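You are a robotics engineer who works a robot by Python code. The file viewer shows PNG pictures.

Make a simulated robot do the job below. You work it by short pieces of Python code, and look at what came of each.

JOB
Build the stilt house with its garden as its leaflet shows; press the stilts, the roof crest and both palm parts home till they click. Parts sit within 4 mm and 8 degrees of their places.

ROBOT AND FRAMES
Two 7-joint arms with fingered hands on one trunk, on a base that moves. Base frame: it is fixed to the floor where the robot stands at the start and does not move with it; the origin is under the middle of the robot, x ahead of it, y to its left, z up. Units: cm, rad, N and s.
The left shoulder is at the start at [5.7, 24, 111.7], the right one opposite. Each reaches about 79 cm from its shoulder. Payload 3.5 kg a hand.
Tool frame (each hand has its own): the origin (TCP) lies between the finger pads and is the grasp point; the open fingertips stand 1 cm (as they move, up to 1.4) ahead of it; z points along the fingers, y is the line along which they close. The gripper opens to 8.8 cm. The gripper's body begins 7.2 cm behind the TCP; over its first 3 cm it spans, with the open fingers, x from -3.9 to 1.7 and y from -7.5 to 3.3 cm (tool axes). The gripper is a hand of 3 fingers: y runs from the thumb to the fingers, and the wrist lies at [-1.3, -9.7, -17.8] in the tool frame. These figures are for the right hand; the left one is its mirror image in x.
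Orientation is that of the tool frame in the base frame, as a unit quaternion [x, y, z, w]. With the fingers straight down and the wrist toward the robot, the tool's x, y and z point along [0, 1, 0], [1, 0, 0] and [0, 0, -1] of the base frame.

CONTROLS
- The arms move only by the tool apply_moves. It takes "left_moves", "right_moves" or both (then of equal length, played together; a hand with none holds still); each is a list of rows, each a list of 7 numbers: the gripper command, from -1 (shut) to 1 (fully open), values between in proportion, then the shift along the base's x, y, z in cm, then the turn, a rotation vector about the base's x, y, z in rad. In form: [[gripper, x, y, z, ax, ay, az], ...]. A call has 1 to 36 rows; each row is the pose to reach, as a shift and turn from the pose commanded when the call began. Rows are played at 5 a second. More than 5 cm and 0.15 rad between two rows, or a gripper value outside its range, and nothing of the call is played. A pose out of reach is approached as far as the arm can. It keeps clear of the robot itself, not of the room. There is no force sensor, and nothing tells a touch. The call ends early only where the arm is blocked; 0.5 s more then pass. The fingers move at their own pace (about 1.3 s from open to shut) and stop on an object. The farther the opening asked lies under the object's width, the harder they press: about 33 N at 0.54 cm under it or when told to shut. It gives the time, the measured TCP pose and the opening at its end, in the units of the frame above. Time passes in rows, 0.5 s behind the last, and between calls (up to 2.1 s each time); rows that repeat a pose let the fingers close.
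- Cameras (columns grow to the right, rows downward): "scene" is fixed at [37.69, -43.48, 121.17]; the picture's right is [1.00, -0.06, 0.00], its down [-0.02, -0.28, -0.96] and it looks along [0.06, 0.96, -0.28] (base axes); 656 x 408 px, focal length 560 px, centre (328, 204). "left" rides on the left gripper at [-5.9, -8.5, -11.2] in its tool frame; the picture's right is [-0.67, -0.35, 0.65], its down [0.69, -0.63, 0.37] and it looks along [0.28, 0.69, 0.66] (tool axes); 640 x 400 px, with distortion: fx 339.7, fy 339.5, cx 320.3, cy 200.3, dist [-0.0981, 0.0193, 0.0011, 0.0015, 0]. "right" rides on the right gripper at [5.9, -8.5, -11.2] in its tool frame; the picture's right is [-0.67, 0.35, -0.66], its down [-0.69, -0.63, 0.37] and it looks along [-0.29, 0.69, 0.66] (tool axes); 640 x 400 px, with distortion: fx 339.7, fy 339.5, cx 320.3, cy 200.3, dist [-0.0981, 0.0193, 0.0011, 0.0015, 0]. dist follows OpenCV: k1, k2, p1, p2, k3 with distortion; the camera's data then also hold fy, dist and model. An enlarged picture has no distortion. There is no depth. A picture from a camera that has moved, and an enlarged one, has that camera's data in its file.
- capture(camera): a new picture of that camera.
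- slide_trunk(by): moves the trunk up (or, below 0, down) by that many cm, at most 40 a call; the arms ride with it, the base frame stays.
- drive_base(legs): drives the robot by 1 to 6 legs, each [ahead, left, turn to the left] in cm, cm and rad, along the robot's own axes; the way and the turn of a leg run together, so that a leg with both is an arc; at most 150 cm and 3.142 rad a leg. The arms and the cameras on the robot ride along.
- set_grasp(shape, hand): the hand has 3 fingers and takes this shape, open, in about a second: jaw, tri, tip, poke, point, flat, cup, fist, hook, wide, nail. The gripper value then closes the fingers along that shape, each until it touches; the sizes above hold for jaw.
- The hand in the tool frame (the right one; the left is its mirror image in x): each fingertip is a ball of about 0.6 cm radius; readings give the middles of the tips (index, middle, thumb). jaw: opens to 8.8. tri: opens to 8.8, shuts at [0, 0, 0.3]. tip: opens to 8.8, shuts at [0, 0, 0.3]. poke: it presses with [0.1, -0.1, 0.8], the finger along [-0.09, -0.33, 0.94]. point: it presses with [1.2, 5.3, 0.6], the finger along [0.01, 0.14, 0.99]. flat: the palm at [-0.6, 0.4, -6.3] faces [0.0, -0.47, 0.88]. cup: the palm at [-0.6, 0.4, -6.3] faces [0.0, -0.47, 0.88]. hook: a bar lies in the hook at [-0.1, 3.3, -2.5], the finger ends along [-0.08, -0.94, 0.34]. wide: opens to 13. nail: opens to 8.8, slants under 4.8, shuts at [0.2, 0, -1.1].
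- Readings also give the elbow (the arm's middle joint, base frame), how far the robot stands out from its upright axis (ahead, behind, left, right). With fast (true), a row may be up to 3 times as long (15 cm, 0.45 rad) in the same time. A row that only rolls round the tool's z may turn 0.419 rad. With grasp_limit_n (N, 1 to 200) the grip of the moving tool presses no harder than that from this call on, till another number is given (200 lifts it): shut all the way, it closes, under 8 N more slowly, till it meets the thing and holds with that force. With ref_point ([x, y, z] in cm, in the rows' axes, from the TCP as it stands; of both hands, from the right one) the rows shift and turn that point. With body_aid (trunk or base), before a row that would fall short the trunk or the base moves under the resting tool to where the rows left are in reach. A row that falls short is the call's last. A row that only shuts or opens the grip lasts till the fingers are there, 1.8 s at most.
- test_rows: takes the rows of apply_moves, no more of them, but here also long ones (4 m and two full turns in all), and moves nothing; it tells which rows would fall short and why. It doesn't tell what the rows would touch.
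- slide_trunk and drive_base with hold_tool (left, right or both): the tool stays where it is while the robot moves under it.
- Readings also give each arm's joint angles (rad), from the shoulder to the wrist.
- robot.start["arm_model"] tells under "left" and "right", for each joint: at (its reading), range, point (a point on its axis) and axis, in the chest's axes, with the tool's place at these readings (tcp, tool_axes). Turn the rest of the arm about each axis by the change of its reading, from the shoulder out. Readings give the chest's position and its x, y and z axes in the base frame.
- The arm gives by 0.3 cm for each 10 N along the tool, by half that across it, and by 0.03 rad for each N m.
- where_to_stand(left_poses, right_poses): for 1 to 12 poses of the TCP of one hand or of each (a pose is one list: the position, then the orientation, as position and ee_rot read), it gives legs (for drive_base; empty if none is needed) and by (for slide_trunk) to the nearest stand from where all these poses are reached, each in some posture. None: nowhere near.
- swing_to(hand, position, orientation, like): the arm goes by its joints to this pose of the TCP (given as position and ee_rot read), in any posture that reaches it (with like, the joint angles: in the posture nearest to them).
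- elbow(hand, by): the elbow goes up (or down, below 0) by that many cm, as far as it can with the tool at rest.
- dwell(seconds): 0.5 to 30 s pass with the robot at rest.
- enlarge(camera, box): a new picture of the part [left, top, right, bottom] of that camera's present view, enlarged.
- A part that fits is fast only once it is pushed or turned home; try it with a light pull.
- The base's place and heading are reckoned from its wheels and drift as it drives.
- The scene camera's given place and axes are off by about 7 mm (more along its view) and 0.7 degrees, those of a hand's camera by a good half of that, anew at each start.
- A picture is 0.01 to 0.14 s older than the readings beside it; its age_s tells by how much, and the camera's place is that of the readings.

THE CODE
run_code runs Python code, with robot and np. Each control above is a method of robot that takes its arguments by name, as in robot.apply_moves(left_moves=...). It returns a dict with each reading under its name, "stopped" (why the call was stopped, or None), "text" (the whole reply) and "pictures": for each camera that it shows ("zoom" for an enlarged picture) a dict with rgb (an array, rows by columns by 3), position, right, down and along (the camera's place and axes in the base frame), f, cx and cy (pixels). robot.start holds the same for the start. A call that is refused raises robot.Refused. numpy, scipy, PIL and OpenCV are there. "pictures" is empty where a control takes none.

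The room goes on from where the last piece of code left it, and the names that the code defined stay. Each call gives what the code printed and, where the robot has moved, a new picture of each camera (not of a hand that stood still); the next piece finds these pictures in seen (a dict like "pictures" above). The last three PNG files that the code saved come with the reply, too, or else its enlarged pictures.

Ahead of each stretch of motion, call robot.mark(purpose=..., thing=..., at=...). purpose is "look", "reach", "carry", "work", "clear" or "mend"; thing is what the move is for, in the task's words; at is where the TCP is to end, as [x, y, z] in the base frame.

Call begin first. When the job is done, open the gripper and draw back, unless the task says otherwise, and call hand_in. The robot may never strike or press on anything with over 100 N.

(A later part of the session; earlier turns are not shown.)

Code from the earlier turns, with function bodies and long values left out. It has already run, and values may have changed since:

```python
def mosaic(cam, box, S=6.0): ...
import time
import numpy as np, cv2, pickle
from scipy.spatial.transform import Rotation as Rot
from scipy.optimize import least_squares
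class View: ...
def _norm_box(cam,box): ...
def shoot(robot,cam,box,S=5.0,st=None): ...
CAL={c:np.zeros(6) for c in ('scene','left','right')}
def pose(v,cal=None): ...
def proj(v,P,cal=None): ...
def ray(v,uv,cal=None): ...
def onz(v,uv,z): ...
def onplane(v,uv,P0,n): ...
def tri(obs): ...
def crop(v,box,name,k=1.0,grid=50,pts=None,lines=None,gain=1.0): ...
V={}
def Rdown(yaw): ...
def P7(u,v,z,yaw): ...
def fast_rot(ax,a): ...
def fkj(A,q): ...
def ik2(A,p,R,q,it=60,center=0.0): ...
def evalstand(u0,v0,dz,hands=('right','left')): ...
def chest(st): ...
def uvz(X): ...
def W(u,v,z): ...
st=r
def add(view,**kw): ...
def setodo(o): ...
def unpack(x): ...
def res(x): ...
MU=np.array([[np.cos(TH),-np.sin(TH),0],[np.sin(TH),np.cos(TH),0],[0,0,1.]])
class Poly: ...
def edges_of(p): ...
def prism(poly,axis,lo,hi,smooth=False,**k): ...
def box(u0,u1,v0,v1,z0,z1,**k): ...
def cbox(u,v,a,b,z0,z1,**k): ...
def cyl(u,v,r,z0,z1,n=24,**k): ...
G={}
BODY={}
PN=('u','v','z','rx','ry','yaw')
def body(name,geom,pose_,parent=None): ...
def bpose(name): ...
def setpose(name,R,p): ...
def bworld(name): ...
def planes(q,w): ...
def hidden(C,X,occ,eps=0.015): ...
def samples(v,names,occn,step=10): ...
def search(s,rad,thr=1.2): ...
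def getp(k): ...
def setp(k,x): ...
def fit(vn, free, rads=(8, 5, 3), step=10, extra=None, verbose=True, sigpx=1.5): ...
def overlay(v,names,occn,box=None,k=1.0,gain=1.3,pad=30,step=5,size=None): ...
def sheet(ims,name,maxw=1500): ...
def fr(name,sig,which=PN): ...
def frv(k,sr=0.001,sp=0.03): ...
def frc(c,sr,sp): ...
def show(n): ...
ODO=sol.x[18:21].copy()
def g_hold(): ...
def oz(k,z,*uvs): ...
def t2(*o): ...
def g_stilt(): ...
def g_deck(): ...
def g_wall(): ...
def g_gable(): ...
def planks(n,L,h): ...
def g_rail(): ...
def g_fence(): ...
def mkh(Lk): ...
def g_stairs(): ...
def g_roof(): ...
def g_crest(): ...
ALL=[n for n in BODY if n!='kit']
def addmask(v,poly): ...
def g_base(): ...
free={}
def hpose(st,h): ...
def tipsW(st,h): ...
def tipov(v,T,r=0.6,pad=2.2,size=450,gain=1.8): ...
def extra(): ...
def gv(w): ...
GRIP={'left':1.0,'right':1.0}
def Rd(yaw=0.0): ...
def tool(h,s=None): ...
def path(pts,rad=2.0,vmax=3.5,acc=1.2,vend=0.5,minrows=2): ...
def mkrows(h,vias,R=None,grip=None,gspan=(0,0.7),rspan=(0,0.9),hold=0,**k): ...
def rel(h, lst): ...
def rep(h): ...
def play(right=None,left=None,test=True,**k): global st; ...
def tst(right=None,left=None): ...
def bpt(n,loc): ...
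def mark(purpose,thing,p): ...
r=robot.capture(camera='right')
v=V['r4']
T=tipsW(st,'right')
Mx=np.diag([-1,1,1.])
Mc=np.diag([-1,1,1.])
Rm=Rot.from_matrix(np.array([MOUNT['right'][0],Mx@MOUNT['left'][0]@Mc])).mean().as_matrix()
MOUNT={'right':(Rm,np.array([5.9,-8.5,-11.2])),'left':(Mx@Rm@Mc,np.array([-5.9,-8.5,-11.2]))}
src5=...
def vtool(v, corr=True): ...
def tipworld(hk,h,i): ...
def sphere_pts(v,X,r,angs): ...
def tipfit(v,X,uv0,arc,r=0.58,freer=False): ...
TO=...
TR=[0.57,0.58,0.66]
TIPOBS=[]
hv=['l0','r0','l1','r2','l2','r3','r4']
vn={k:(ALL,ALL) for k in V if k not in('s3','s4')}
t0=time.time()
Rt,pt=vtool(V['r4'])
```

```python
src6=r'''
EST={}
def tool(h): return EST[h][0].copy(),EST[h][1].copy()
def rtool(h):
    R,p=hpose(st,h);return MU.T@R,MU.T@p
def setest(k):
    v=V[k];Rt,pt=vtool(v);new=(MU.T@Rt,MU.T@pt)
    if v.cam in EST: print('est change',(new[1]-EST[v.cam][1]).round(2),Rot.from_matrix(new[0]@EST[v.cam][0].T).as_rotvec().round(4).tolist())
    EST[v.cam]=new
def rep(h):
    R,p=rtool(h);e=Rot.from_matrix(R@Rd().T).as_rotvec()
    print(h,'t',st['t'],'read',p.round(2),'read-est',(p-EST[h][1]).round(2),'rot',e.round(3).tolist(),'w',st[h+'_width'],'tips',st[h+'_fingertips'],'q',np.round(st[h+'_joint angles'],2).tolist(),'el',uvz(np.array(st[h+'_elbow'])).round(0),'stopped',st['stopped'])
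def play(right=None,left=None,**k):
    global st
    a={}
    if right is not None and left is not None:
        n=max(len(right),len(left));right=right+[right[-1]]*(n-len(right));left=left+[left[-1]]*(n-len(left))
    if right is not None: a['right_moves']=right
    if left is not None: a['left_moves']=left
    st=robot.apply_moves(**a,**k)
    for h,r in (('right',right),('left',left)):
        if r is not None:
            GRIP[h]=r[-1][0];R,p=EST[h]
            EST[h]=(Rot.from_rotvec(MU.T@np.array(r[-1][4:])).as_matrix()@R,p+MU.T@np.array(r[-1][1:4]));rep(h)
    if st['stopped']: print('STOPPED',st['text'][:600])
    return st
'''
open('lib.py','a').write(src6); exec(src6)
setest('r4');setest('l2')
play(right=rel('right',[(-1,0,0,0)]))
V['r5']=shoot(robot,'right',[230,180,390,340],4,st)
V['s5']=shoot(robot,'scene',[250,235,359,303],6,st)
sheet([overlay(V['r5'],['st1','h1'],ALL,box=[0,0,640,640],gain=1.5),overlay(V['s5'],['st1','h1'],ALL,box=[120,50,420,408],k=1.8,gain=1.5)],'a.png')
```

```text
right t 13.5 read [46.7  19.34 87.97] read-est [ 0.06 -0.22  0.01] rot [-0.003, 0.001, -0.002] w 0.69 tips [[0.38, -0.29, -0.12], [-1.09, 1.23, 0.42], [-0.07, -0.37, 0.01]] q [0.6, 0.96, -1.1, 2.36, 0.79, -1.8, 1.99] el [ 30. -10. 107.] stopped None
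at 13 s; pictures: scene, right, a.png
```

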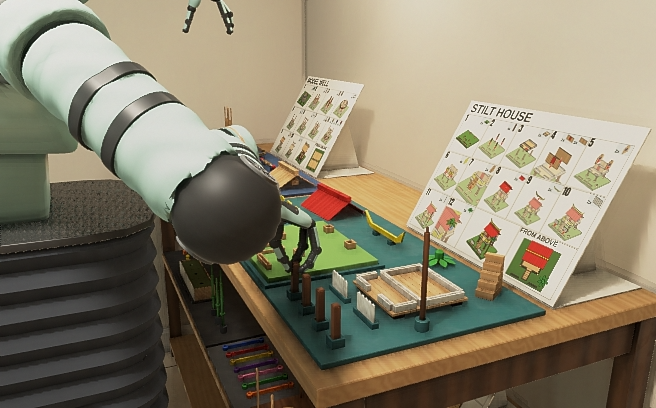

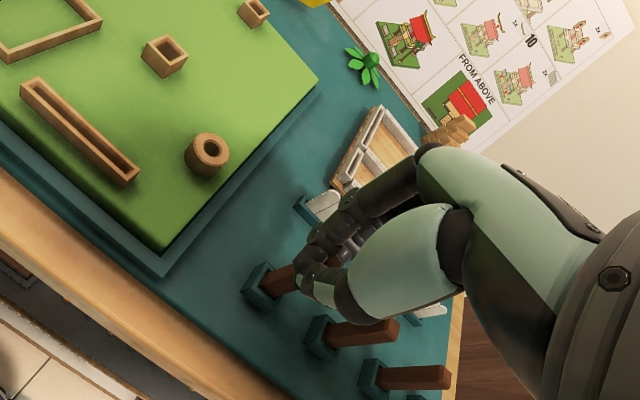

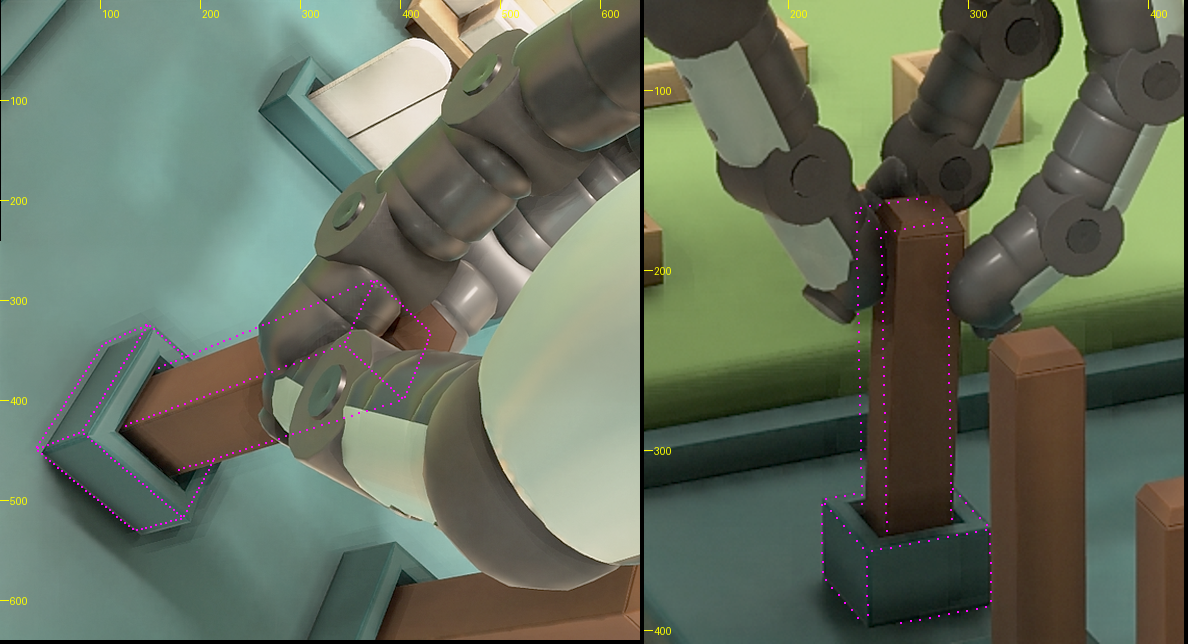

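```python
mark('mend','stilt',EST['right'][1])
play(right=rel('right',[(gv(4.5),0,0,0)]))
st=robot.set_grasp(shape='tip',hand='right');GRIP['right']=1.0;rep('right')
play(right=rel('right',[(gv(2.4),0,0,0)]))
V['r5']=shoot(robot,'right',[230,180,390,340],4,st)
V['s5']=shoot(robot,'scene',[250,235,359,303],6,st)
sheet([overlay(V['r5'],['st1','h1'],ALL,box=[0,0,640,640],gain=1.5),overlay(V['s5'],['st1','h1'],ALL,box=[120,50,420,408],k=1.8,gain=1.5)],'a.png')
```

```text
right t 15.0 read [46.72 19.33 88.01] read-est [ 0.09 -0.23  0.05] rot [-0.006, 0.001, -0.003] w 4.28 tips [[0.52, 2.84, 0.29], [-0.97, 2.92, 0.4], [-0.03, -2.9, 0.33]] q [0.6, 0.96, -1.1, 2.36, 0.8, -1.81, 2.0] el [ 30. -10. 107.] stopped None
right t 15.9 read [46.72 19.33 88.01] read-est [ 0.09 -0.23  0.05] rot [-0.006, 0.001, -0.003] w 8.38 tips [[0.16, 4.61, 0.3], [-0.81, -0.31, -3.58], [0.06, -5.04, 0.25]] q [0.6, 0.96, -1.1, 2.36, 0.8, -1.81, 2.0] el [ 30. -10. 107.] stopped None
right t 17.8 read [46.72 19.33 88.01] read-est [ 0.09 -0.23  0.05] rot [-0.006, 0.001, -0.003] w 2.38 tips [[0.02, 1.75, 0.29], [-0.81, -0.31, -4.02], [0.01, -1.78, 0.24]] q [0.6, 0.96, -1.1, 2.36, 0.8, -1.81, 2.0] el [ 30. -10. 107.] stopped None
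at 18 s; pictures: scene, right, a.png
```

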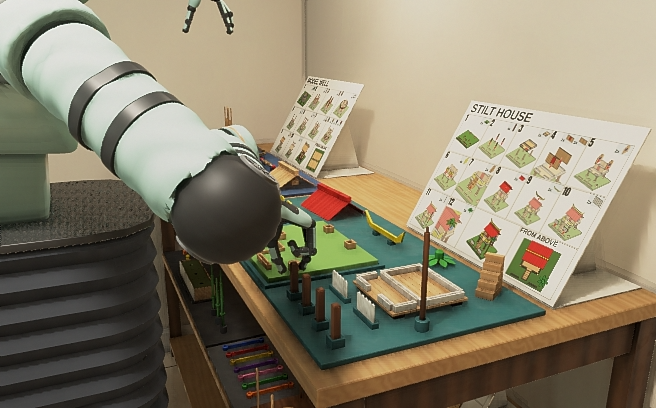

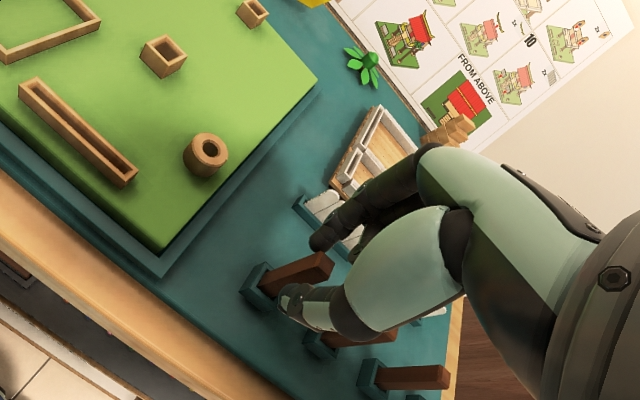

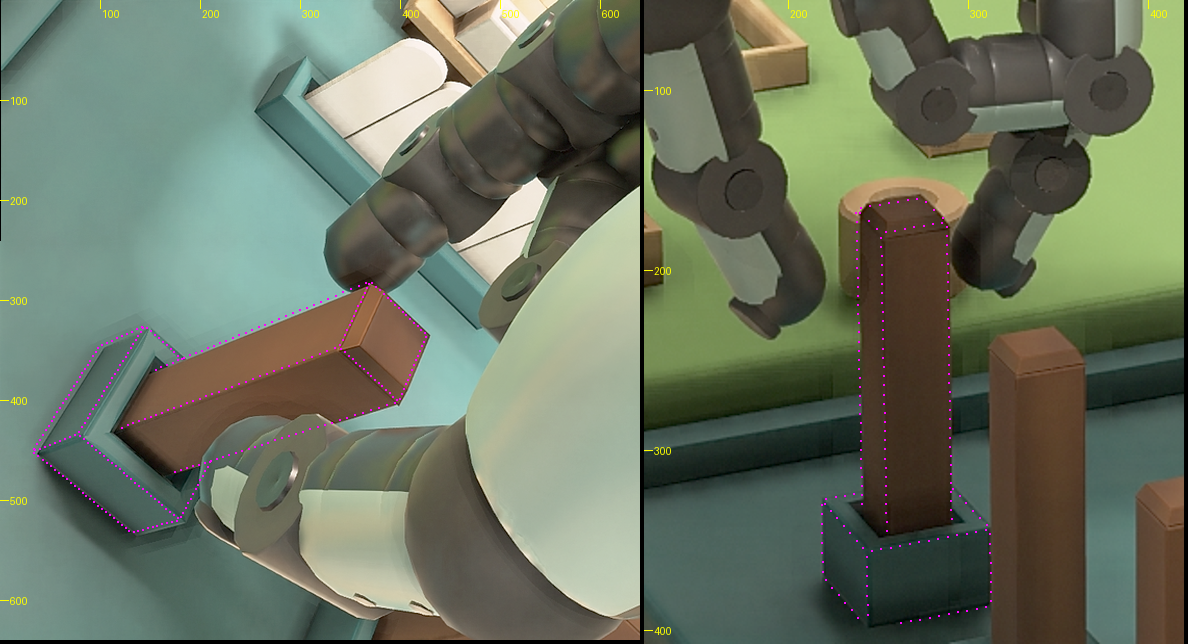

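```python
def handmask(v,w):
    addmask(v,[(270,295),(325,290),(345,265),(312,255),(300,235),(325,195),(420,143),(480,155),(640,230),(640,400),(545,400),(465,295),(350,345),(300,340),(270,320)])
v=V['r5'];handmask(v,2.4)
fre={**frv('r5',0.0015,0.07),**fr('st1',[.2,.2,0,.03,.03,.1])}
fit({'r5':(['st1','h1','hfe1'],ALL),'s5':(['st1'],ALL)},fre,rads=(6,4,3),step=6)
print(show('st1'),V['r5'].d)
for i,arc,arcs in((0,(80,230),(100,200)),(2,(170,280),(-20,80))):
    X=tipworld('r5','right',i);a=tipfit(V['r5'],X,None,arc,TR[i]);b=tipfit(V['s5'],X,None,arcs,TR[i])
    Y,e=tri([(V['r5'],a[0]),(V['s5'],b[0])]);print(i,uvz(X),uvz(Y),np.round(e,2),a[2],b[2])
print(bpt('st1',[0,0,4.8]))
setest('r5')
```

```text
r5:n254 in0.88 s5:n99 in0.77
st1 46.788 19.340 0.000 -0.004 -0.007 -0.004 [-0.   -0.    0.    0.   -0.06 -0.05]
0 [48.37 19.59 87.73] [48.24 19.65 87.72] [0.05 0.05] 0.26660119837006147 0.30841556641799966
2 [44.84 19.58 87.8 ] [44.94 19.6  87.79] [0.06 0.06] 0.24793273354371398 0.06897013315609682
[46.76 19.35 87.66]
est change [-0.01  0.01  0.07] [0.0011, 0.0025, -0.0005]
at 18 s; pictures: none, as the robot has not moved
```

```python
d=[0.11,-0.24,0]
mark('reach','stilt',EST['right'][1]+d)
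play(right=rel('right',[(gv(2.4),*d),(gv(2.0),*d),(-1,*d)]),grasp_limit_n=20)
V['r5']=shoot(robot,'right',[230,180,390,340],4,st);handmask(V['r5'],1)
V['s5']=shoot(robot,'scene',[250,235,359,303],6,st)
sheet([overlay(V['r5'],['st1','h1'],ALL,box=[0,0,640,640],gain=1.5),overlay(V['s5'],['st1','h1'],ALL,box=[120,50,420,408],k=1.8,gain=1.5)],'a.png')
```

```text
right t 19.9 read [46.87 19.31 87.96] read-est [ 0.14 -0.02 -0.07] rot [-0.006, 0.001, -0.003] w 0.63 tips [[0.06, 0.81, 0.33], [-0.67, -0.39, -4.52], [-0.01, -0.8, 0.22]] q [0.6, 0.97, -1.1, 2.36, 0.79, -1.79, 1.99] el [ 30. -10. 108.] stopped None
at 20 s; pictures: scene, right, a.png
```

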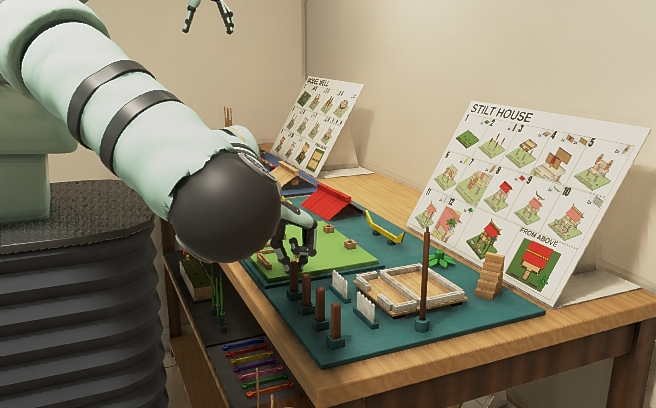

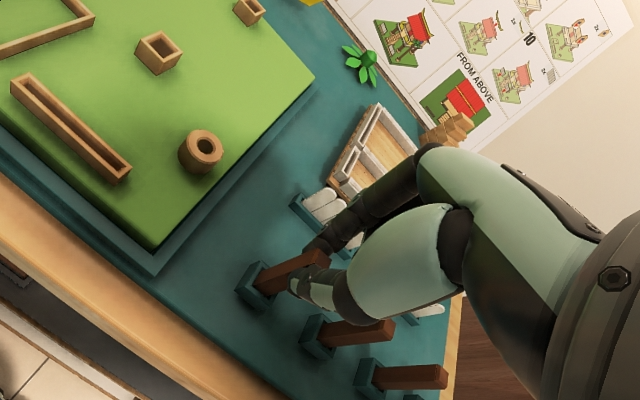

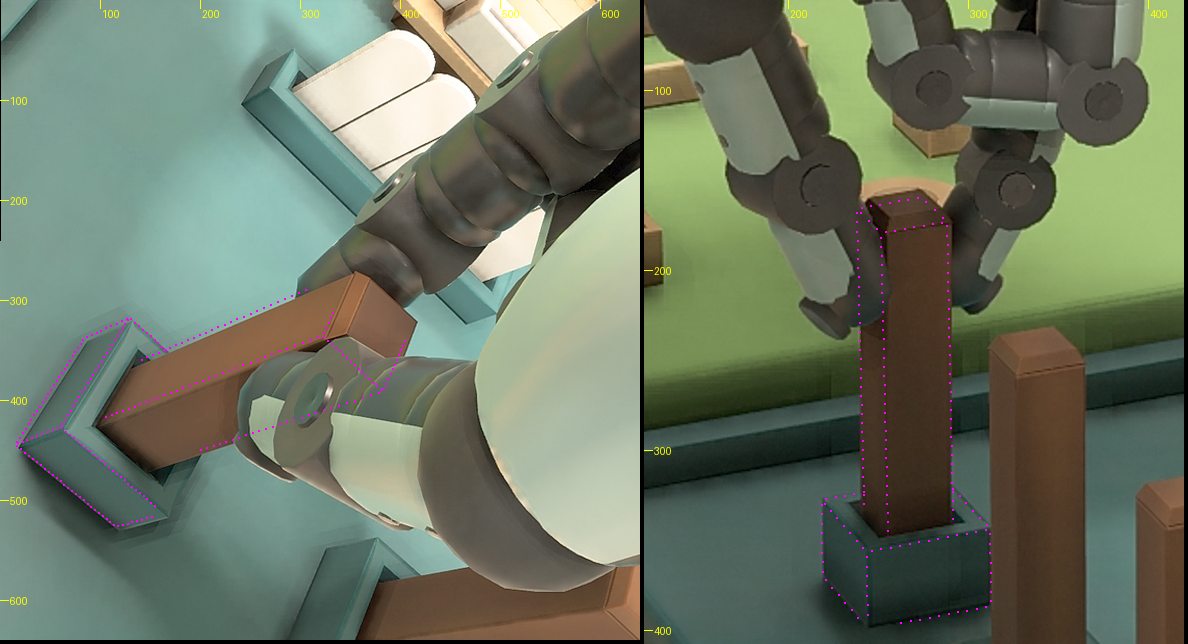

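```python
src7=r'''
HELD={}
def setworld(n,R,p):
    par=BODY[n]['parent']
    if par:
        R0,p0=bpose(par);R,p=R0.T@R,R0.T@(p-p0)
    setpose(n,R,p)
def grab(h,n):
    R,p=bpose(n);Rt,pt=EST[h];HELD[h]=(n,Rt.T@R,Rt.T@(p-pt))
def sync():
    for h,(n,Rr,pr) in HELD.items():
        Rt,pt=EST[h];setworld(n,Rt@Rr,pt+Rt@pr)
NV=[10]
def sview(pts,pad=14,S=6):
    uv=(proj(V['s0'],np.array(pts)@MU.T)-[V['s0'].cx,V['s0'].cy])/V['s0'].f*560.5+[328,204]
    l,t=uv.min(0)-pad;r,b=uv.max(0)+pad
    if r-l<656/S: c=(l+r)/2;l,r=c-328/S,c+328/S
    if b-t<408/S: c=(t+b)/2;t,b=c-204/S,c+204/S
    NV[0]+=1;k=f's{NV[0]}';V[k]=shoot(robot,'scene',[l,t,r,b],S,st);return k
BODYMASK=[(340,290),(345,265),(375,232),(355,200),(420,143),(480,155),(640,230),(640,400),(545,400),(465,295),(390,330),(345,325)]
def hview(h,box=None,S=3,mask=None):
    NV[0]+=1;k=f'{h[0]}{NV[0]}'
    if box is None: box=[0,0,400,400] if h=='right' else [240,0,640,400]
    V[k]=shoot(robot,h,box,S,st);addmask(V[k],mask or BODYMASK);V[k].d=np.zeros(6)
    if h in EST:
        # start from the dead-reckoned pose averaged with the reported one
        v=V[k];Rt,pt=vtool(v,False);R,p=pose(v);v.d[3:]=0.6*R.T@(MU@EST[h][1]-pt)
    old=[a for a in V if a[1:].isdigit() and 10<int(a[1:])<NV[0]-14]
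    for a in old: del V[a]
    return k
def tipocc(v,h,hk=None):
    # finger ends as occluders
    Rt,pt=EST[h];o=[]
    T=np.array(st[h+'_fingertips'])
    for i in range(3):
        sg=-1 if i==2 else 1
        for dy,dz,r in ((0,0,0.66),(0.35*sg,-0.7,0.7),(0.8*sg,-1.6,0.85),(1.3*sg,-2.7,0.85),(1.7*sg,-3.8,0.9)):
            if T[i][2]<-2 and dz<0: continue
            X=MU@(pt+Rt@(T[i]+[0,dy,dz]));o.append((_DIRS,_DIRS@X+r))
    v.occ=getattr(v,'occ',[])+o
_DIRS=np.array([[a,b,c] for a in(-1,0,1) for b in(-1,0,1) for c in(-1,0,1) if a or b or c],float);_DIRS/=np.linalg.norm(_DIRS,axis=1)[:,None]
def look(h,parts,pts,sig=(.25,.25,.25,.04,.04,.06),also={},scene=True,rads=(12,8,5,3),statics=None,size=620,name='a.png',box=None,other=None,S=3,pad=1.6):
    global LK
    sync();ks=[hview(h,box,S)]
    if scene: ks.append(sview(pts))
    if other: ks.append(hview(other[0],other[1],4))
    for k in ks: tipocc(V[k],h)
    LK=ks;return refit(h,parts,pts,sig,also,rads,statics,size,name,pad)
def refit(h,parts,pts,sig=(.25,.25,.25,.04,.04,.06),also={},rads=(12,8,5,3),statics=None,size=620,name='a.png',pad=1.6):
    ks=LK;S_=[n for n in (statics or ALL) if n not in parts];fre={}
    hk=[k for k in ks if V[k].cam!='scene']
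    for k in hk: fre.update(frv(k,0.002,0.1))
    fit({k:(S_,ALL) for k in hk},fre,rads=(10,6,3),step=12,verbose=False)
    setest(ks[0]);sync()
    for n in parts: fre.update(fr(n,sig))
    fre.update(also)
    sd=fit({k:(S_+parts,ALL) for k in ks},fre,rads=rads,step=7)
    Rt,pt=vtool(V[ks[0]]);EST[h]=(MU.T@Rt,MU.T@pt)
    for n in parts:
        print(show(n),'sd',np.round([sd.get(n+'.'+a,0) for a in PN],3).tolist())
    if h in HELD: grab(h,HELD[h][0]);print('in hand',HELD[h][2].round(2))
    ims=[]
    for k in ks:
        P=np.array(pts)@MU.T;uv=proj(V[k],P);m=pad*V[k].f/np.linalg.norm(P.mean(0)-pose(V[k])[1])
        ims.append(overlay(V[k],S_+parts,ALL,box=[*(uv.min(0)-m),*(uv.max(0)+m)],size=size,gain=1.5,step=6))
    sheet(ims,name,1900)
def alignto(h,n,Rg,pg,loc=(0,0,0)):
    # tool pose that puts the held part's point loc at pg with orientation Rg
    _,Rr,pr=HELD[h];Rt=Rg@Rr.T;return Rt,np.array(pg)-Rt@(pr+Rr@np.array(loc,float))
'''
open('lib.py','a').write(src7); exec(src7)
G['st1.z']=0.08
for k in('r5','s5'): tipocc(V[k],'right')
LK=['r5','s5'];refit('right',['st1'],[bpt('st1',[0,0,0]),bpt('st1',[0,0,6])],rads=(6,4,3),name='b.png');grab('right','st1')
Rb,pb=bpose('base');SOCK={'FL':bpt('base',[5,4.8,0]),'FR':bpt('base',[5,-4.8,0]),'NL':bpt('base',[-5,4.8,0]),'NR':bpt('base',[-5,-4.8,0])}
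Rt,pt=alignto('right','st1',Rb,SOCK['FL']+[0,0,1.8]);print(pt,Rot.from_matrix(Rt@Rd().T).as_rotvec())
p0=EST['right'][1]
rows=mkrows('right',[[p0[0],p0[1],93],[pt[0],pt[1],93.2],pt],Rt,rad=[2.8,1.6],rspan=(0.3,0.9));print(len(rows));tst(right=rows)
mark('carry','stilt',pt-[0,0,1.8]);play(right=rows)
look('right',['st1'],[SOCK['FL'],SOCK['FL']+[0,0,8]])
print(SOCK['FL'],bpt('st1',[0,0,0]))
```

```text
est change [ 0.01 -0.05 -0.08] [0.0003, -0.0038, 0.0007]
r5:n236 in0.80 s5:n702 in0.83
st1 46.722 19.362 0.004 0.004 0.013 0.023 sd [0.014, 0.011, 0.016, 0.003, 0.004, 0.006]
[62.38 41.6  91.17] [-0.01 -0.01 -0.02]
14
test: every row is in reach
right fingertips at the last pose, as now bent (base frame): [[44.6, 61.3, 90.9], [43.8, 60.2, 95.7], [43.1, 60.7, 91.0]]
right t 23.0 read [62.51 41.55 91.26] read-est [ 0.13 -0.05  0.09] rot [-0.005, -0.011, -0.015] w 0.63 tips [[0.06, 0.81, 0.33], [-0.73, -0.23, -4.91], [-0.01, -0.8, 0.22]] q [1.11, 0.23, -1.1, 1.45, 0.95, -1.8, 1.9] el [ 43.  13. 109.] stopped None
est change [ 0.08 -0.03  0.11] [0.0002, 0.0051, 0.0078]
r11:n581 in0.94 s12:n577 in0.90
st1 62.368 41.680 3.299 0.004 0.030 -0.002 sd [0.01, 0.008, 0.013, 0.002, 0.003, 0.007]
in hand [ 0.12 -0.13  5.12]
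[62.43 41.66 84.29] [62.38 41.67 86.16]
at 23 s; pictures: scene, right, b.png, a.png
```

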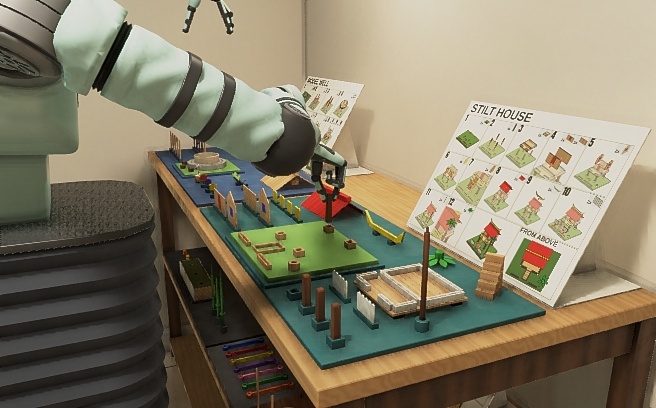

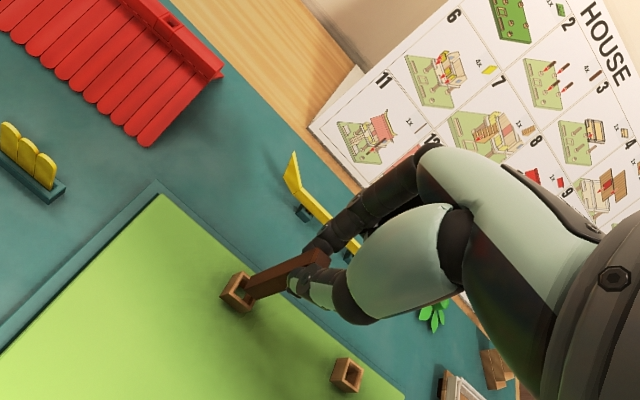

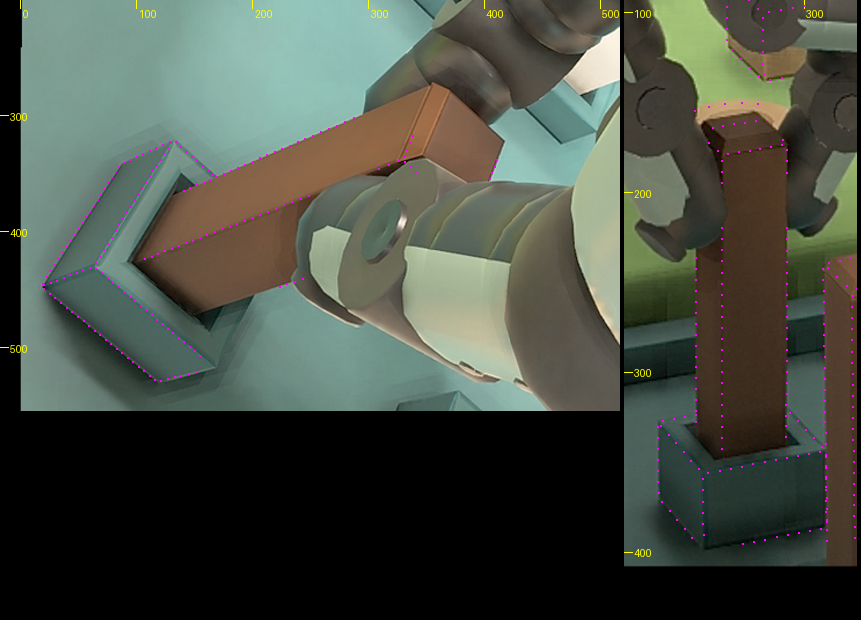

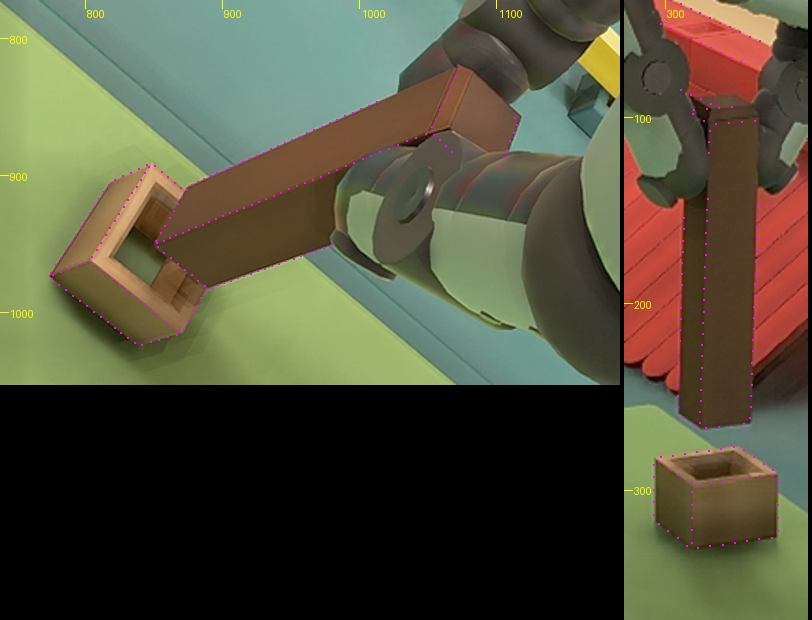

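```python
def insert_rows(h,n,Rg,pg,depths,loc=(0,0,0),grip=None):
    R0,p0=tool(h);rows=[]
    for i,dz in enumerate(depths):
        Rt,pt=alignto(h,n,Rg,np.array(pg)+[0,0,dz],loc)
        rows.append((GRIP[h] if grip is None else grip,*(pt-p0),Rot.from_matrix(Rt@R0.T).as_rotvec()))
    return rel(h,rows)
mark('work','stilt',alignto('right','st1',Rb,SOCK['FL'])[1])
play(right=insert_rows('right','st1',Rb,SOCK['FL'],[1.7,1.45,1.1,0.7,0.35,0.05,-0.2,-0.4,-0.4]))
n,Rr,pr=HELD['right'];HELD['right']=(n,Rr,pr-[0,0,0.2]);EST['right']=(EST['right'][0],EST['right'][1]+[0,0,0.2])
look('right',['st1'],[SOCK['FL'],SOCK['FL']+[0,0,7]])
print(SOCK['FL'],bpt('st1',[0,0,0]))
```

```text
right t 24.9 read [62.5  41.54 89.27] read-est [ 0.13 -0.05  0.26] rot [-0.006, -0.041, -0.015] w 0.64 tips [[0.06, 0.81, 0.33], [-0.73, -0.23, -4.91], [0.07, -0.83, 0.19]] q [1.1, 0.23, -1.16, 1.43, 0.88, -1.74, 1.91] el [ 42.  13. 108.] stopped None
est change [-0.06  0.04 -0.  ] [0.0011, -0.0014, -0.0019]
r13:n590 in0.89 s14:n577 in0.88
st1 62.428 41.652 1.421 -0.018 -0.012 -0.010 sd [0.017, 0.013, 0.017, 0.004, 0.005, 0.008]
in hand [ 0.04 -0.06  4.94]
[62.43 41.66 84.29] [62.44 41.64 84.28]
at 25 s; pictures: scene, right, a.png
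```

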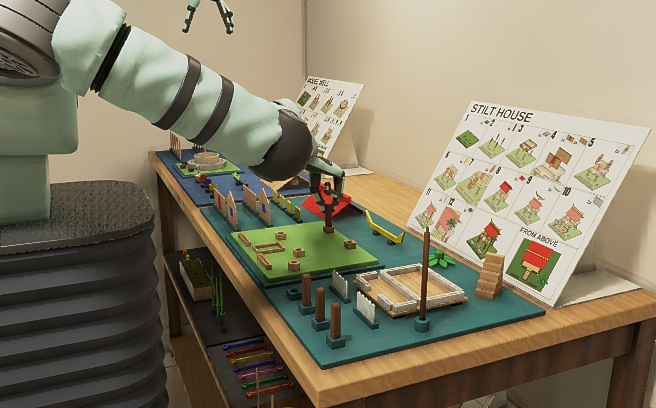

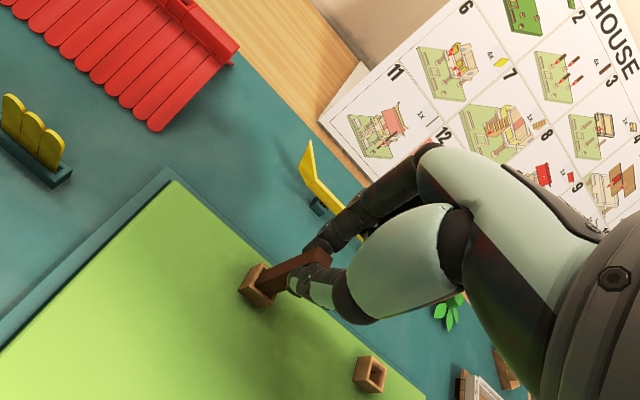

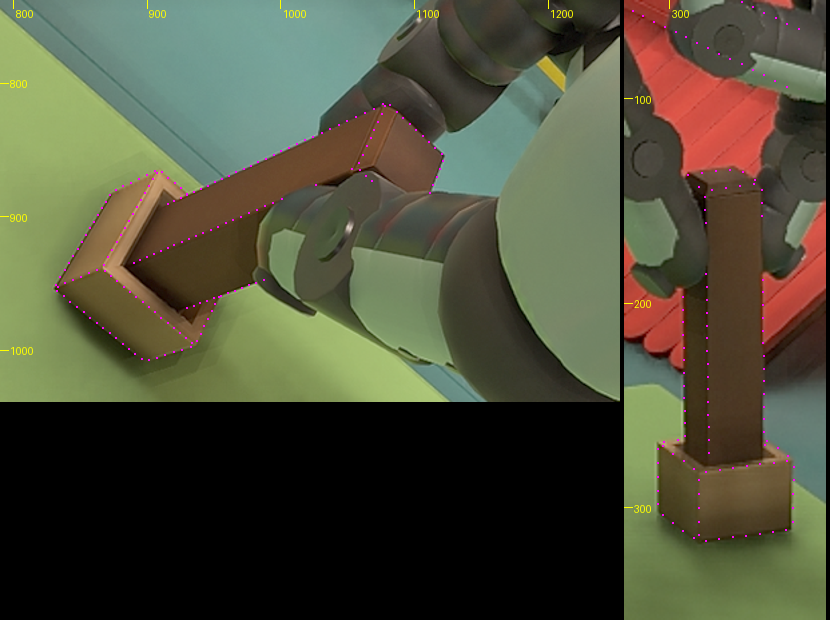

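```python
G.update(sts=5.72,stt=5.95,stc=0.72,stb=0.2)
def g_stilt():
    w=G['stw']/2;c=G['stc']/2;sq=np.array([[-1,-1],[1,-1],[1,1],[-1,1.]])
    v=np.vstack([np.c_[sq*w,[G['stb']]*4],np.c_[sq*w,[G['sts']]*4],np.c_[sq*c,[G['stt']]*4]])
    f=[[0,1,2,3],[8,9,10,11]]+[[i,(i+1)%4,(i+1)%4+4,i+4] for i in range(4)]+[[i+4,(i+1)%4+4,(i+1)%4+8,i+8] for i in range(4)]
    return [Poly(v,f)]
for i in (1,2,3,4): BODY[f'st{i}']['geom']=g_stilt
ns=['st2','st3','st4']
fre={k:(None,0.1) for k in('sts','stt','stc','stw')}
for n in ns: fre.update(fr(n,[.1,.1,0,.01,.01,.03]))
fit({k:(ns,ns+['h2','h3','h4']) for k in('s0','l0','l1','r4')},fre,rads=(5,3,2),step=5)
print({k:round(G[k],3) for k in('sts','stt','stc','stw')});[print(show(n)) for n in ns]
refit('right',['st1'],[SOCK['FL'],SOCK['FL']+[0,0,7]],rads=(5,3,2))
print(G['base.z'])
```

```text
s0:n400 in1.00 l0:n265 in0.95 l1:n221 in0.93 r4:n192 in0.95
{'sts': 5.645, 'stt': 5.811, 'stc': 0.789, 'stw': 0.972}
st2 46.755 14.335 0.000 -0.003 -0.001 0.012
st3 46.761 9.321 0.000 -0.004 -0.001 0.013
st4 46.768 4.346 0.000 0.000 -0.001 0.013
est change [-0.  0. -0.] [-0.0002, -0.0002, -0.0001]
r13:n596 in0.91 s14:n581 in0.91
st1 62.420 41.671 1.416 -0.010 -0.008 -0.008 sd [0.015, 0.013, 0.012, 0.003, 0.004, 0.008]
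in hand [ 0.07 -0.07  4.94]
1.4347813440166834
at 25 s; pictures: a.png
```

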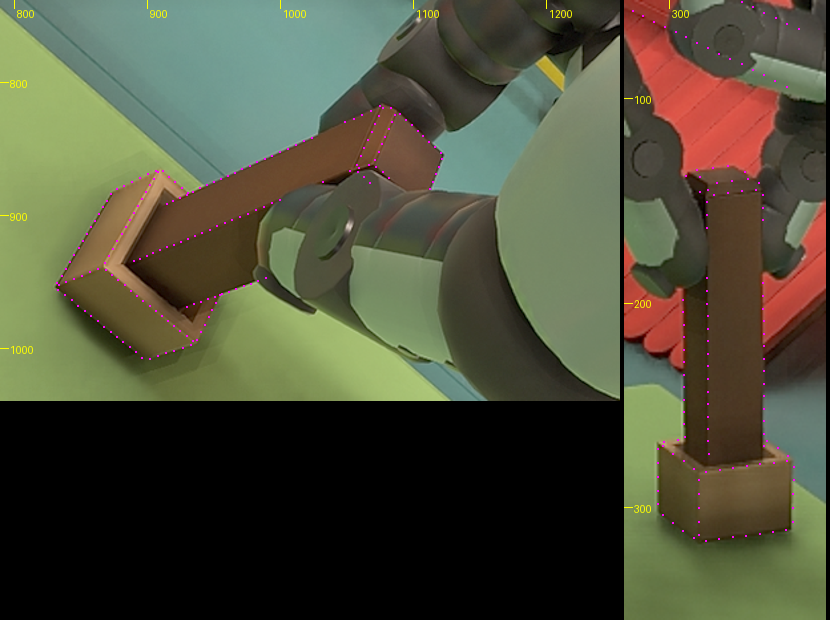

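```python
EST['right']=(EST['right'][0],EST['right'][1]-[0,0,0.2])
del HELD['right']
play(right=rel('right',[(-1,0,0,0.3),(-1,0,0,0.4),(-1,0,0,0.6),(-1,0,0,0.85)]),grasp_limit_n=2)
look('right',['st1'],[SOCK['FL'],SOCK['FL']+[0,0,7]],sig=(.1,.1,.4,.03,.03,.04),also=fr('base',[.02,.02,.05,.003,.003,.002]))
print(show('base'))
```

```text
right t 26.2 read [62.47 41.52 89.83] read-est [ 0.16 -0.11 -0.03] rot [-0.007, -0.036, -0.015] w 0.68 tips [[-0.03, 1.06, 0.31], [-0.67, -0.28, -4.64], [0.11, -0.89, 0.14]] q [1.1, 0.23, -1.15, 1.44, 0.9, -1.76, 1.91] el [ 42.  13. 108.] stopped None
est change [ 0.05 -0.02 -0.09] [-0.0, 0.0036, 0.0001]
r15:n594 in0.88 s16:n589 in0.88
st1 62.428 41.669 1.752 -0.015 0.005 -0.058 sd [0.015, 0.013, 0.018, 0.003, 0.004, 0.007]
base 57.435 36.875 1.436 -0.001 -0.001 0.002
at 26 s; pictures: scene, right, a.png
```

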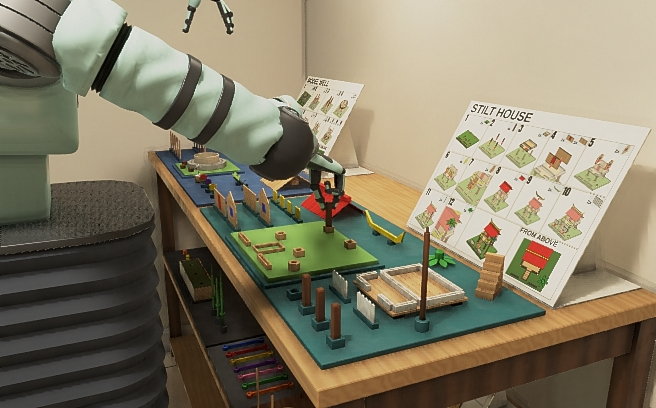

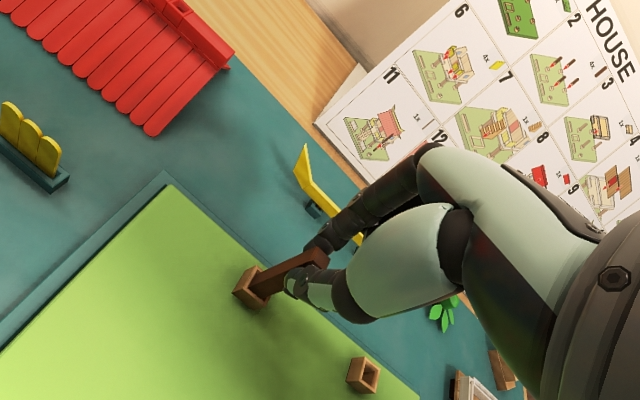

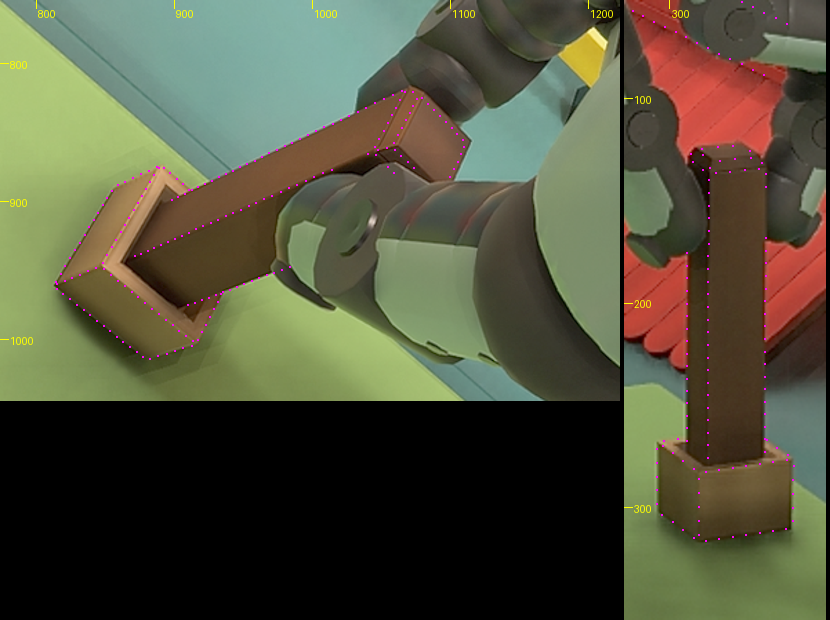

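```python
grab('right','st1')
mark('mend','stilt',EST['right'][1]+[0,0,1.1])
play(right=rel('right',[(-1,0,0,0),(-1,0,0,0),(-1,0,0,0.3),(-1,0,0,0.8),(-1,0,0,1.1)]),grasp_limit_n=30)
look('right',['st1'],[SOCK['FL'],SOCK['FL']+[0,0,7.5]])
print(SOCK['FL'],bpt('st1',[0,0,0]))
```

```text
right t 27.5 read [62.43 41.75 90.78] read-est [ 0.07  0.14 -0.09] rot [-0.007, -0.036, -0.015] w 0.55 tips [[0.05, 0.91, 0.28], [-0.69, -0.18, -4.91], [0.14, -0.69, 0.25]] q [1.11, 0.23, -1.13, 1.46, 0.92, -1.79, 1.92] el [ 43.  13. 109.] stopped None
est change [0.   0.03 0.02] [-0.0003, -0.0008, -0.0001]
r17:n603 in0.92 s18:n594 in0.88
st1 62.318 41.663 3.009 -0.023 0.043 -0.062 sd [0.011, 0.009, 0.013, 0.002, 0.003, 0.007]
in hand [ 0.04 -0.22  5.02]
[62.43 41.66 84.29] [62.33 41.65 85.87]
at 28 s; pictures: scene, right, a.png
```

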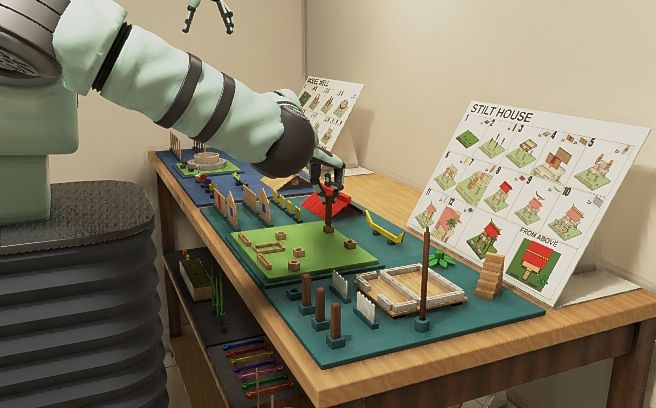

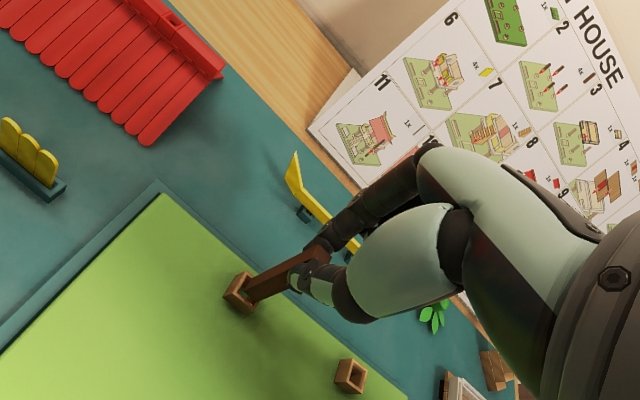

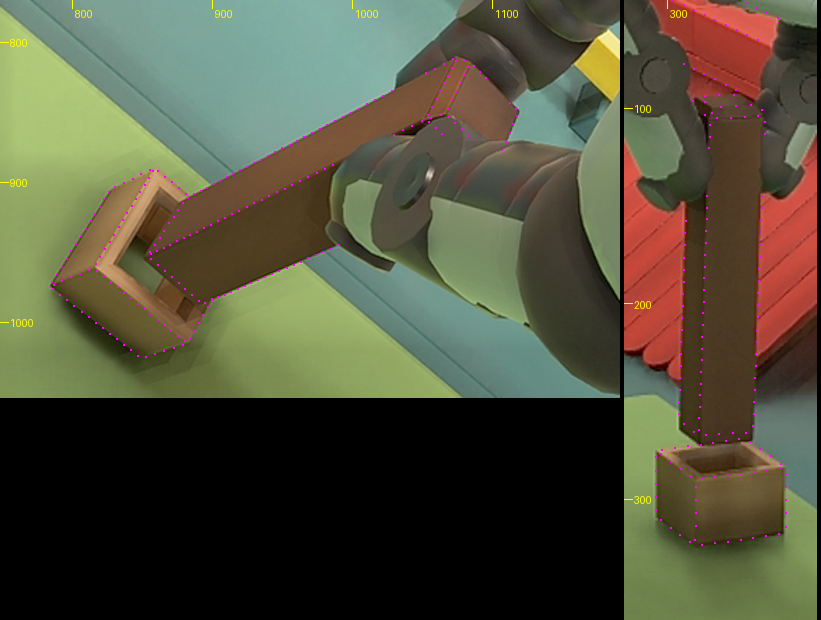

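```python
G['stb']=0.08
refit('right',['st1'],[SOCK['FL']+[0,0,0.5],SOCK['FL']+[0,0,2.5]],also={'stb':(None,0.2)},rads=(5,3,2),size=500,name='b.png')
print(G['stb'])
v=V[LK[1]];uv=proj(v,MU@(SOCK['FL']+[0,0,1.3]));a=crop(v,[uv[0]-50,uv[1]-60,uv[0]+50,uv[1]+60],None,5,gain=1.8)
v=V['r3'];uv=proj(v,MU@(SOCK['NR']+[0,0,1]));b=crop(v,[uv[0]-110,uv[1]-100,uv[0]+110,uv[1]+100],None,3,gain=1.8)
sheet([a,b],'a.png')
```

```text
est change [ 0. -0. -0.] [-0.0, 0.0, 0.0001]
r17:n610 in0.96 s18:n594 in0.90
st1 62.331 41.654 3.026 -0.025 0.039 -0.061 sd [0.01, 0.008, 0.013, 0.002, 0.003, 0.006]
in hand [ 0.03 -0.21  5.  ]
0.0236119234527777
at 28 s; pictures: b.png, a.png
```

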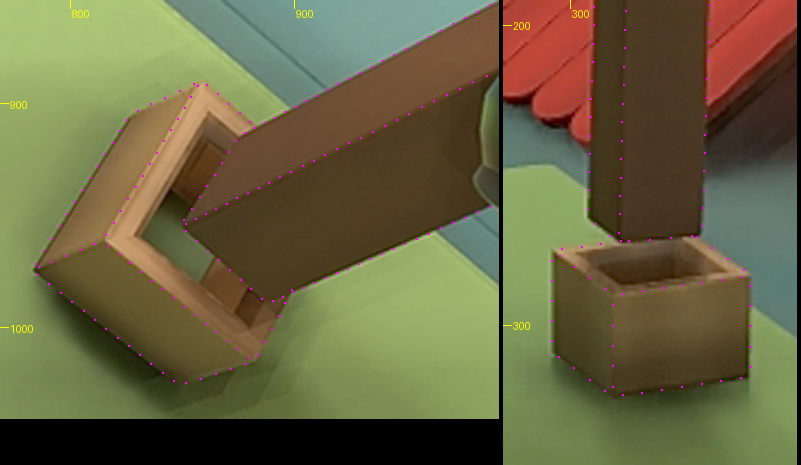

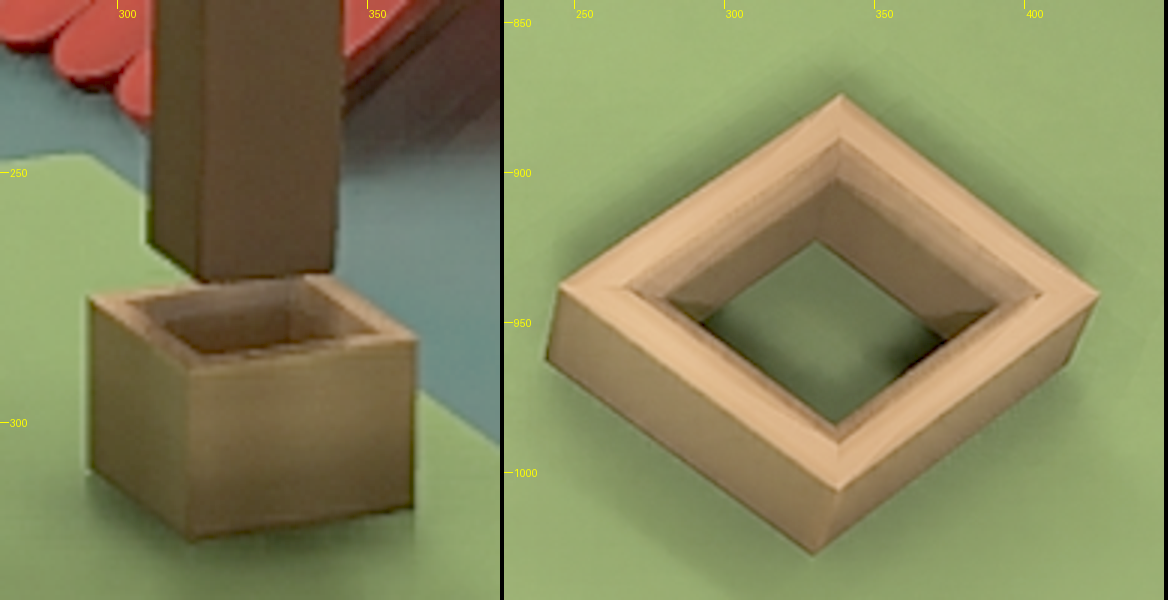

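```python
G['stb']=0.0
mark('work','stilt',alignto('right','st1',Rb,SOCK['FL'])[1])
play(right=insert_rows('right','st1',Rb,SOCK['FL'],[1.55,1.4,1.1,0.7,0.3,-0.05,-0.35,-0.65,-0.65,-0.65]))
E0=tool('right');HELD.pop('right');setworld('st1',Rb,SOCK['FL'])
EST['right']=(E0[0],E0[1]+[0,0,0.55])
look('right',['st1'],[SOCK['FL'],SOCK['FL']+[0,0,7]],also=fr('base',[.02,.02,.05,.003,.003,.002]),size=500)
print('deflection',EST['right'][1]-E0[1],show('base'));EST['right']=E0
```

```text
right t 29.7 read [62.45 41.48 89.17] read-est [ 0.18 -0.04  0.53] rot [0.022, -0.085, 0.045] w 0.56 tips [[0.05, 0.91, 0.28], [-0.69, -0.18, -4.91], [0.14, -0.69, 0.25]] q [1.07, 0.26, -1.17, 1.48, 0.8, -1.65, 1.87] el [ 43.  12. 107.] stopped None
est change [ 0.01  0.04 -0.03] [0.0021, -0.0082, -0.0001]
r19:n627 in0.89 s20:n579 in0.86
st1 62.420 41.682 1.427 -0.002 0.004 -0.003 sd [0.017, 0.012, 0.014, 0.003, 0.005, 0.007]
deflection [0.01 0.04 0.52] base 57.432 36.874 1.435 0.000 -0.001 0.002
at 30 s; pictures: scene, right, a.png
```

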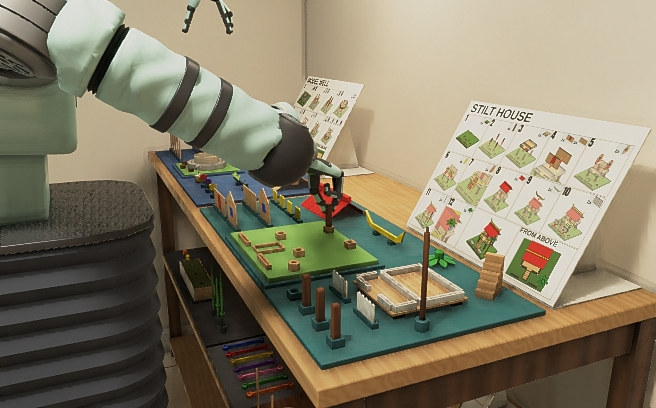

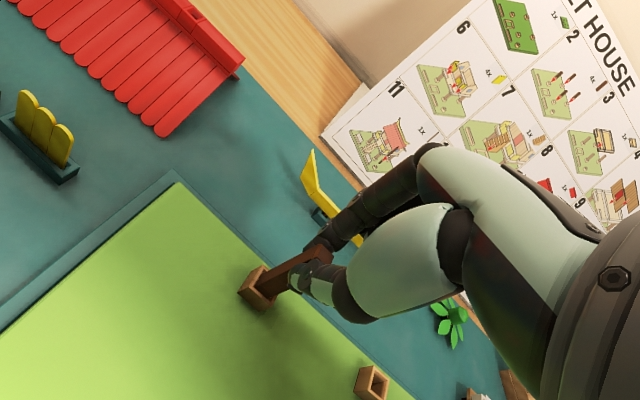

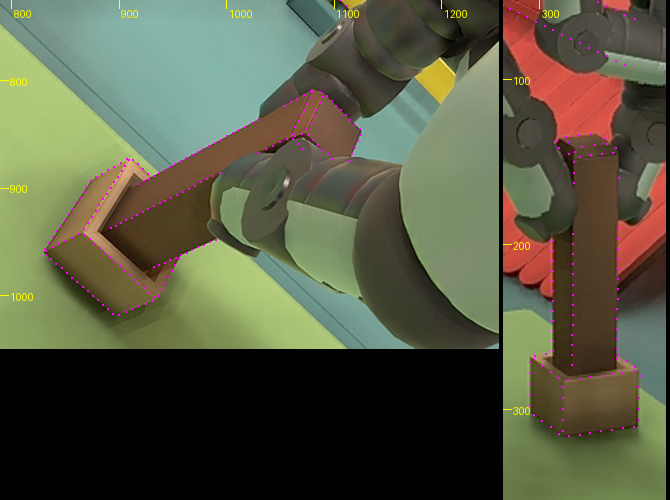

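```python
play(right=rel('right',[(-1,0,0,0.3),(-1,0,0,0.52)]))
play(right=rel('right',[(-1,0,0,0),(-1,0,0,0.01),(-1,0,0,0.02),(-1,0,0,0.25),(-1,0,0,0.5)]),grasp_limit_n=1.5)
look('right',['st1'],[SOCK['FL'],SOCK['FL']+[0,0,7]],sig=(.1,.1,.4,.03,.03,.04),also=fr('base',[.02,.02,.05,.003,.003,.002]),size=500)
print(show('base'))
```

```text
right t 30.4 read [62.32 41.45 89.31] read-est [ 0.05 -0.07  0.15] rot [0.021, -0.083, 0.045] w 0.54 tips [[0.05, 0.91, 0.28], [-0.69, -0.18, -4.91], [0.14, -0.69, 0.25]] q [1.07, 0.27, -1.17, 1.49, 0.81, -1.66, 1.87] el [ 42.  12. 107.] stopped None
right t 31.8 read [62.32 41.51 89.66] read-est [ 0.05 -0.01 -0.  ] rot [0.019, -0.08, 0.045] w 0.6 tips [[0.09, 1.04, 0.41], [-0.71, -0.36, -4.42], [-0.1, -0.91, 0.23]] q [1.07, 0.27, -1.16, 1.5, 0.82, -1.68, 1.87] el [ 42.  12. 108.] stopped None
est change [ 0.    0.04 -0.05] [-0.0006, -0.0054, -0.0009]
r21:n628 in0.88 s22:n573 in0.88
st1 62.425 41.683 1.418 0.000 -0.004 -0.002 sd [0.017, 0.012, 0.014, 0.003, 0.005, 0.007]
base 57.430 36.879 1.435 -0.000 -0.001 0.001
at 32 s; pictures: scene, right, a.png
```

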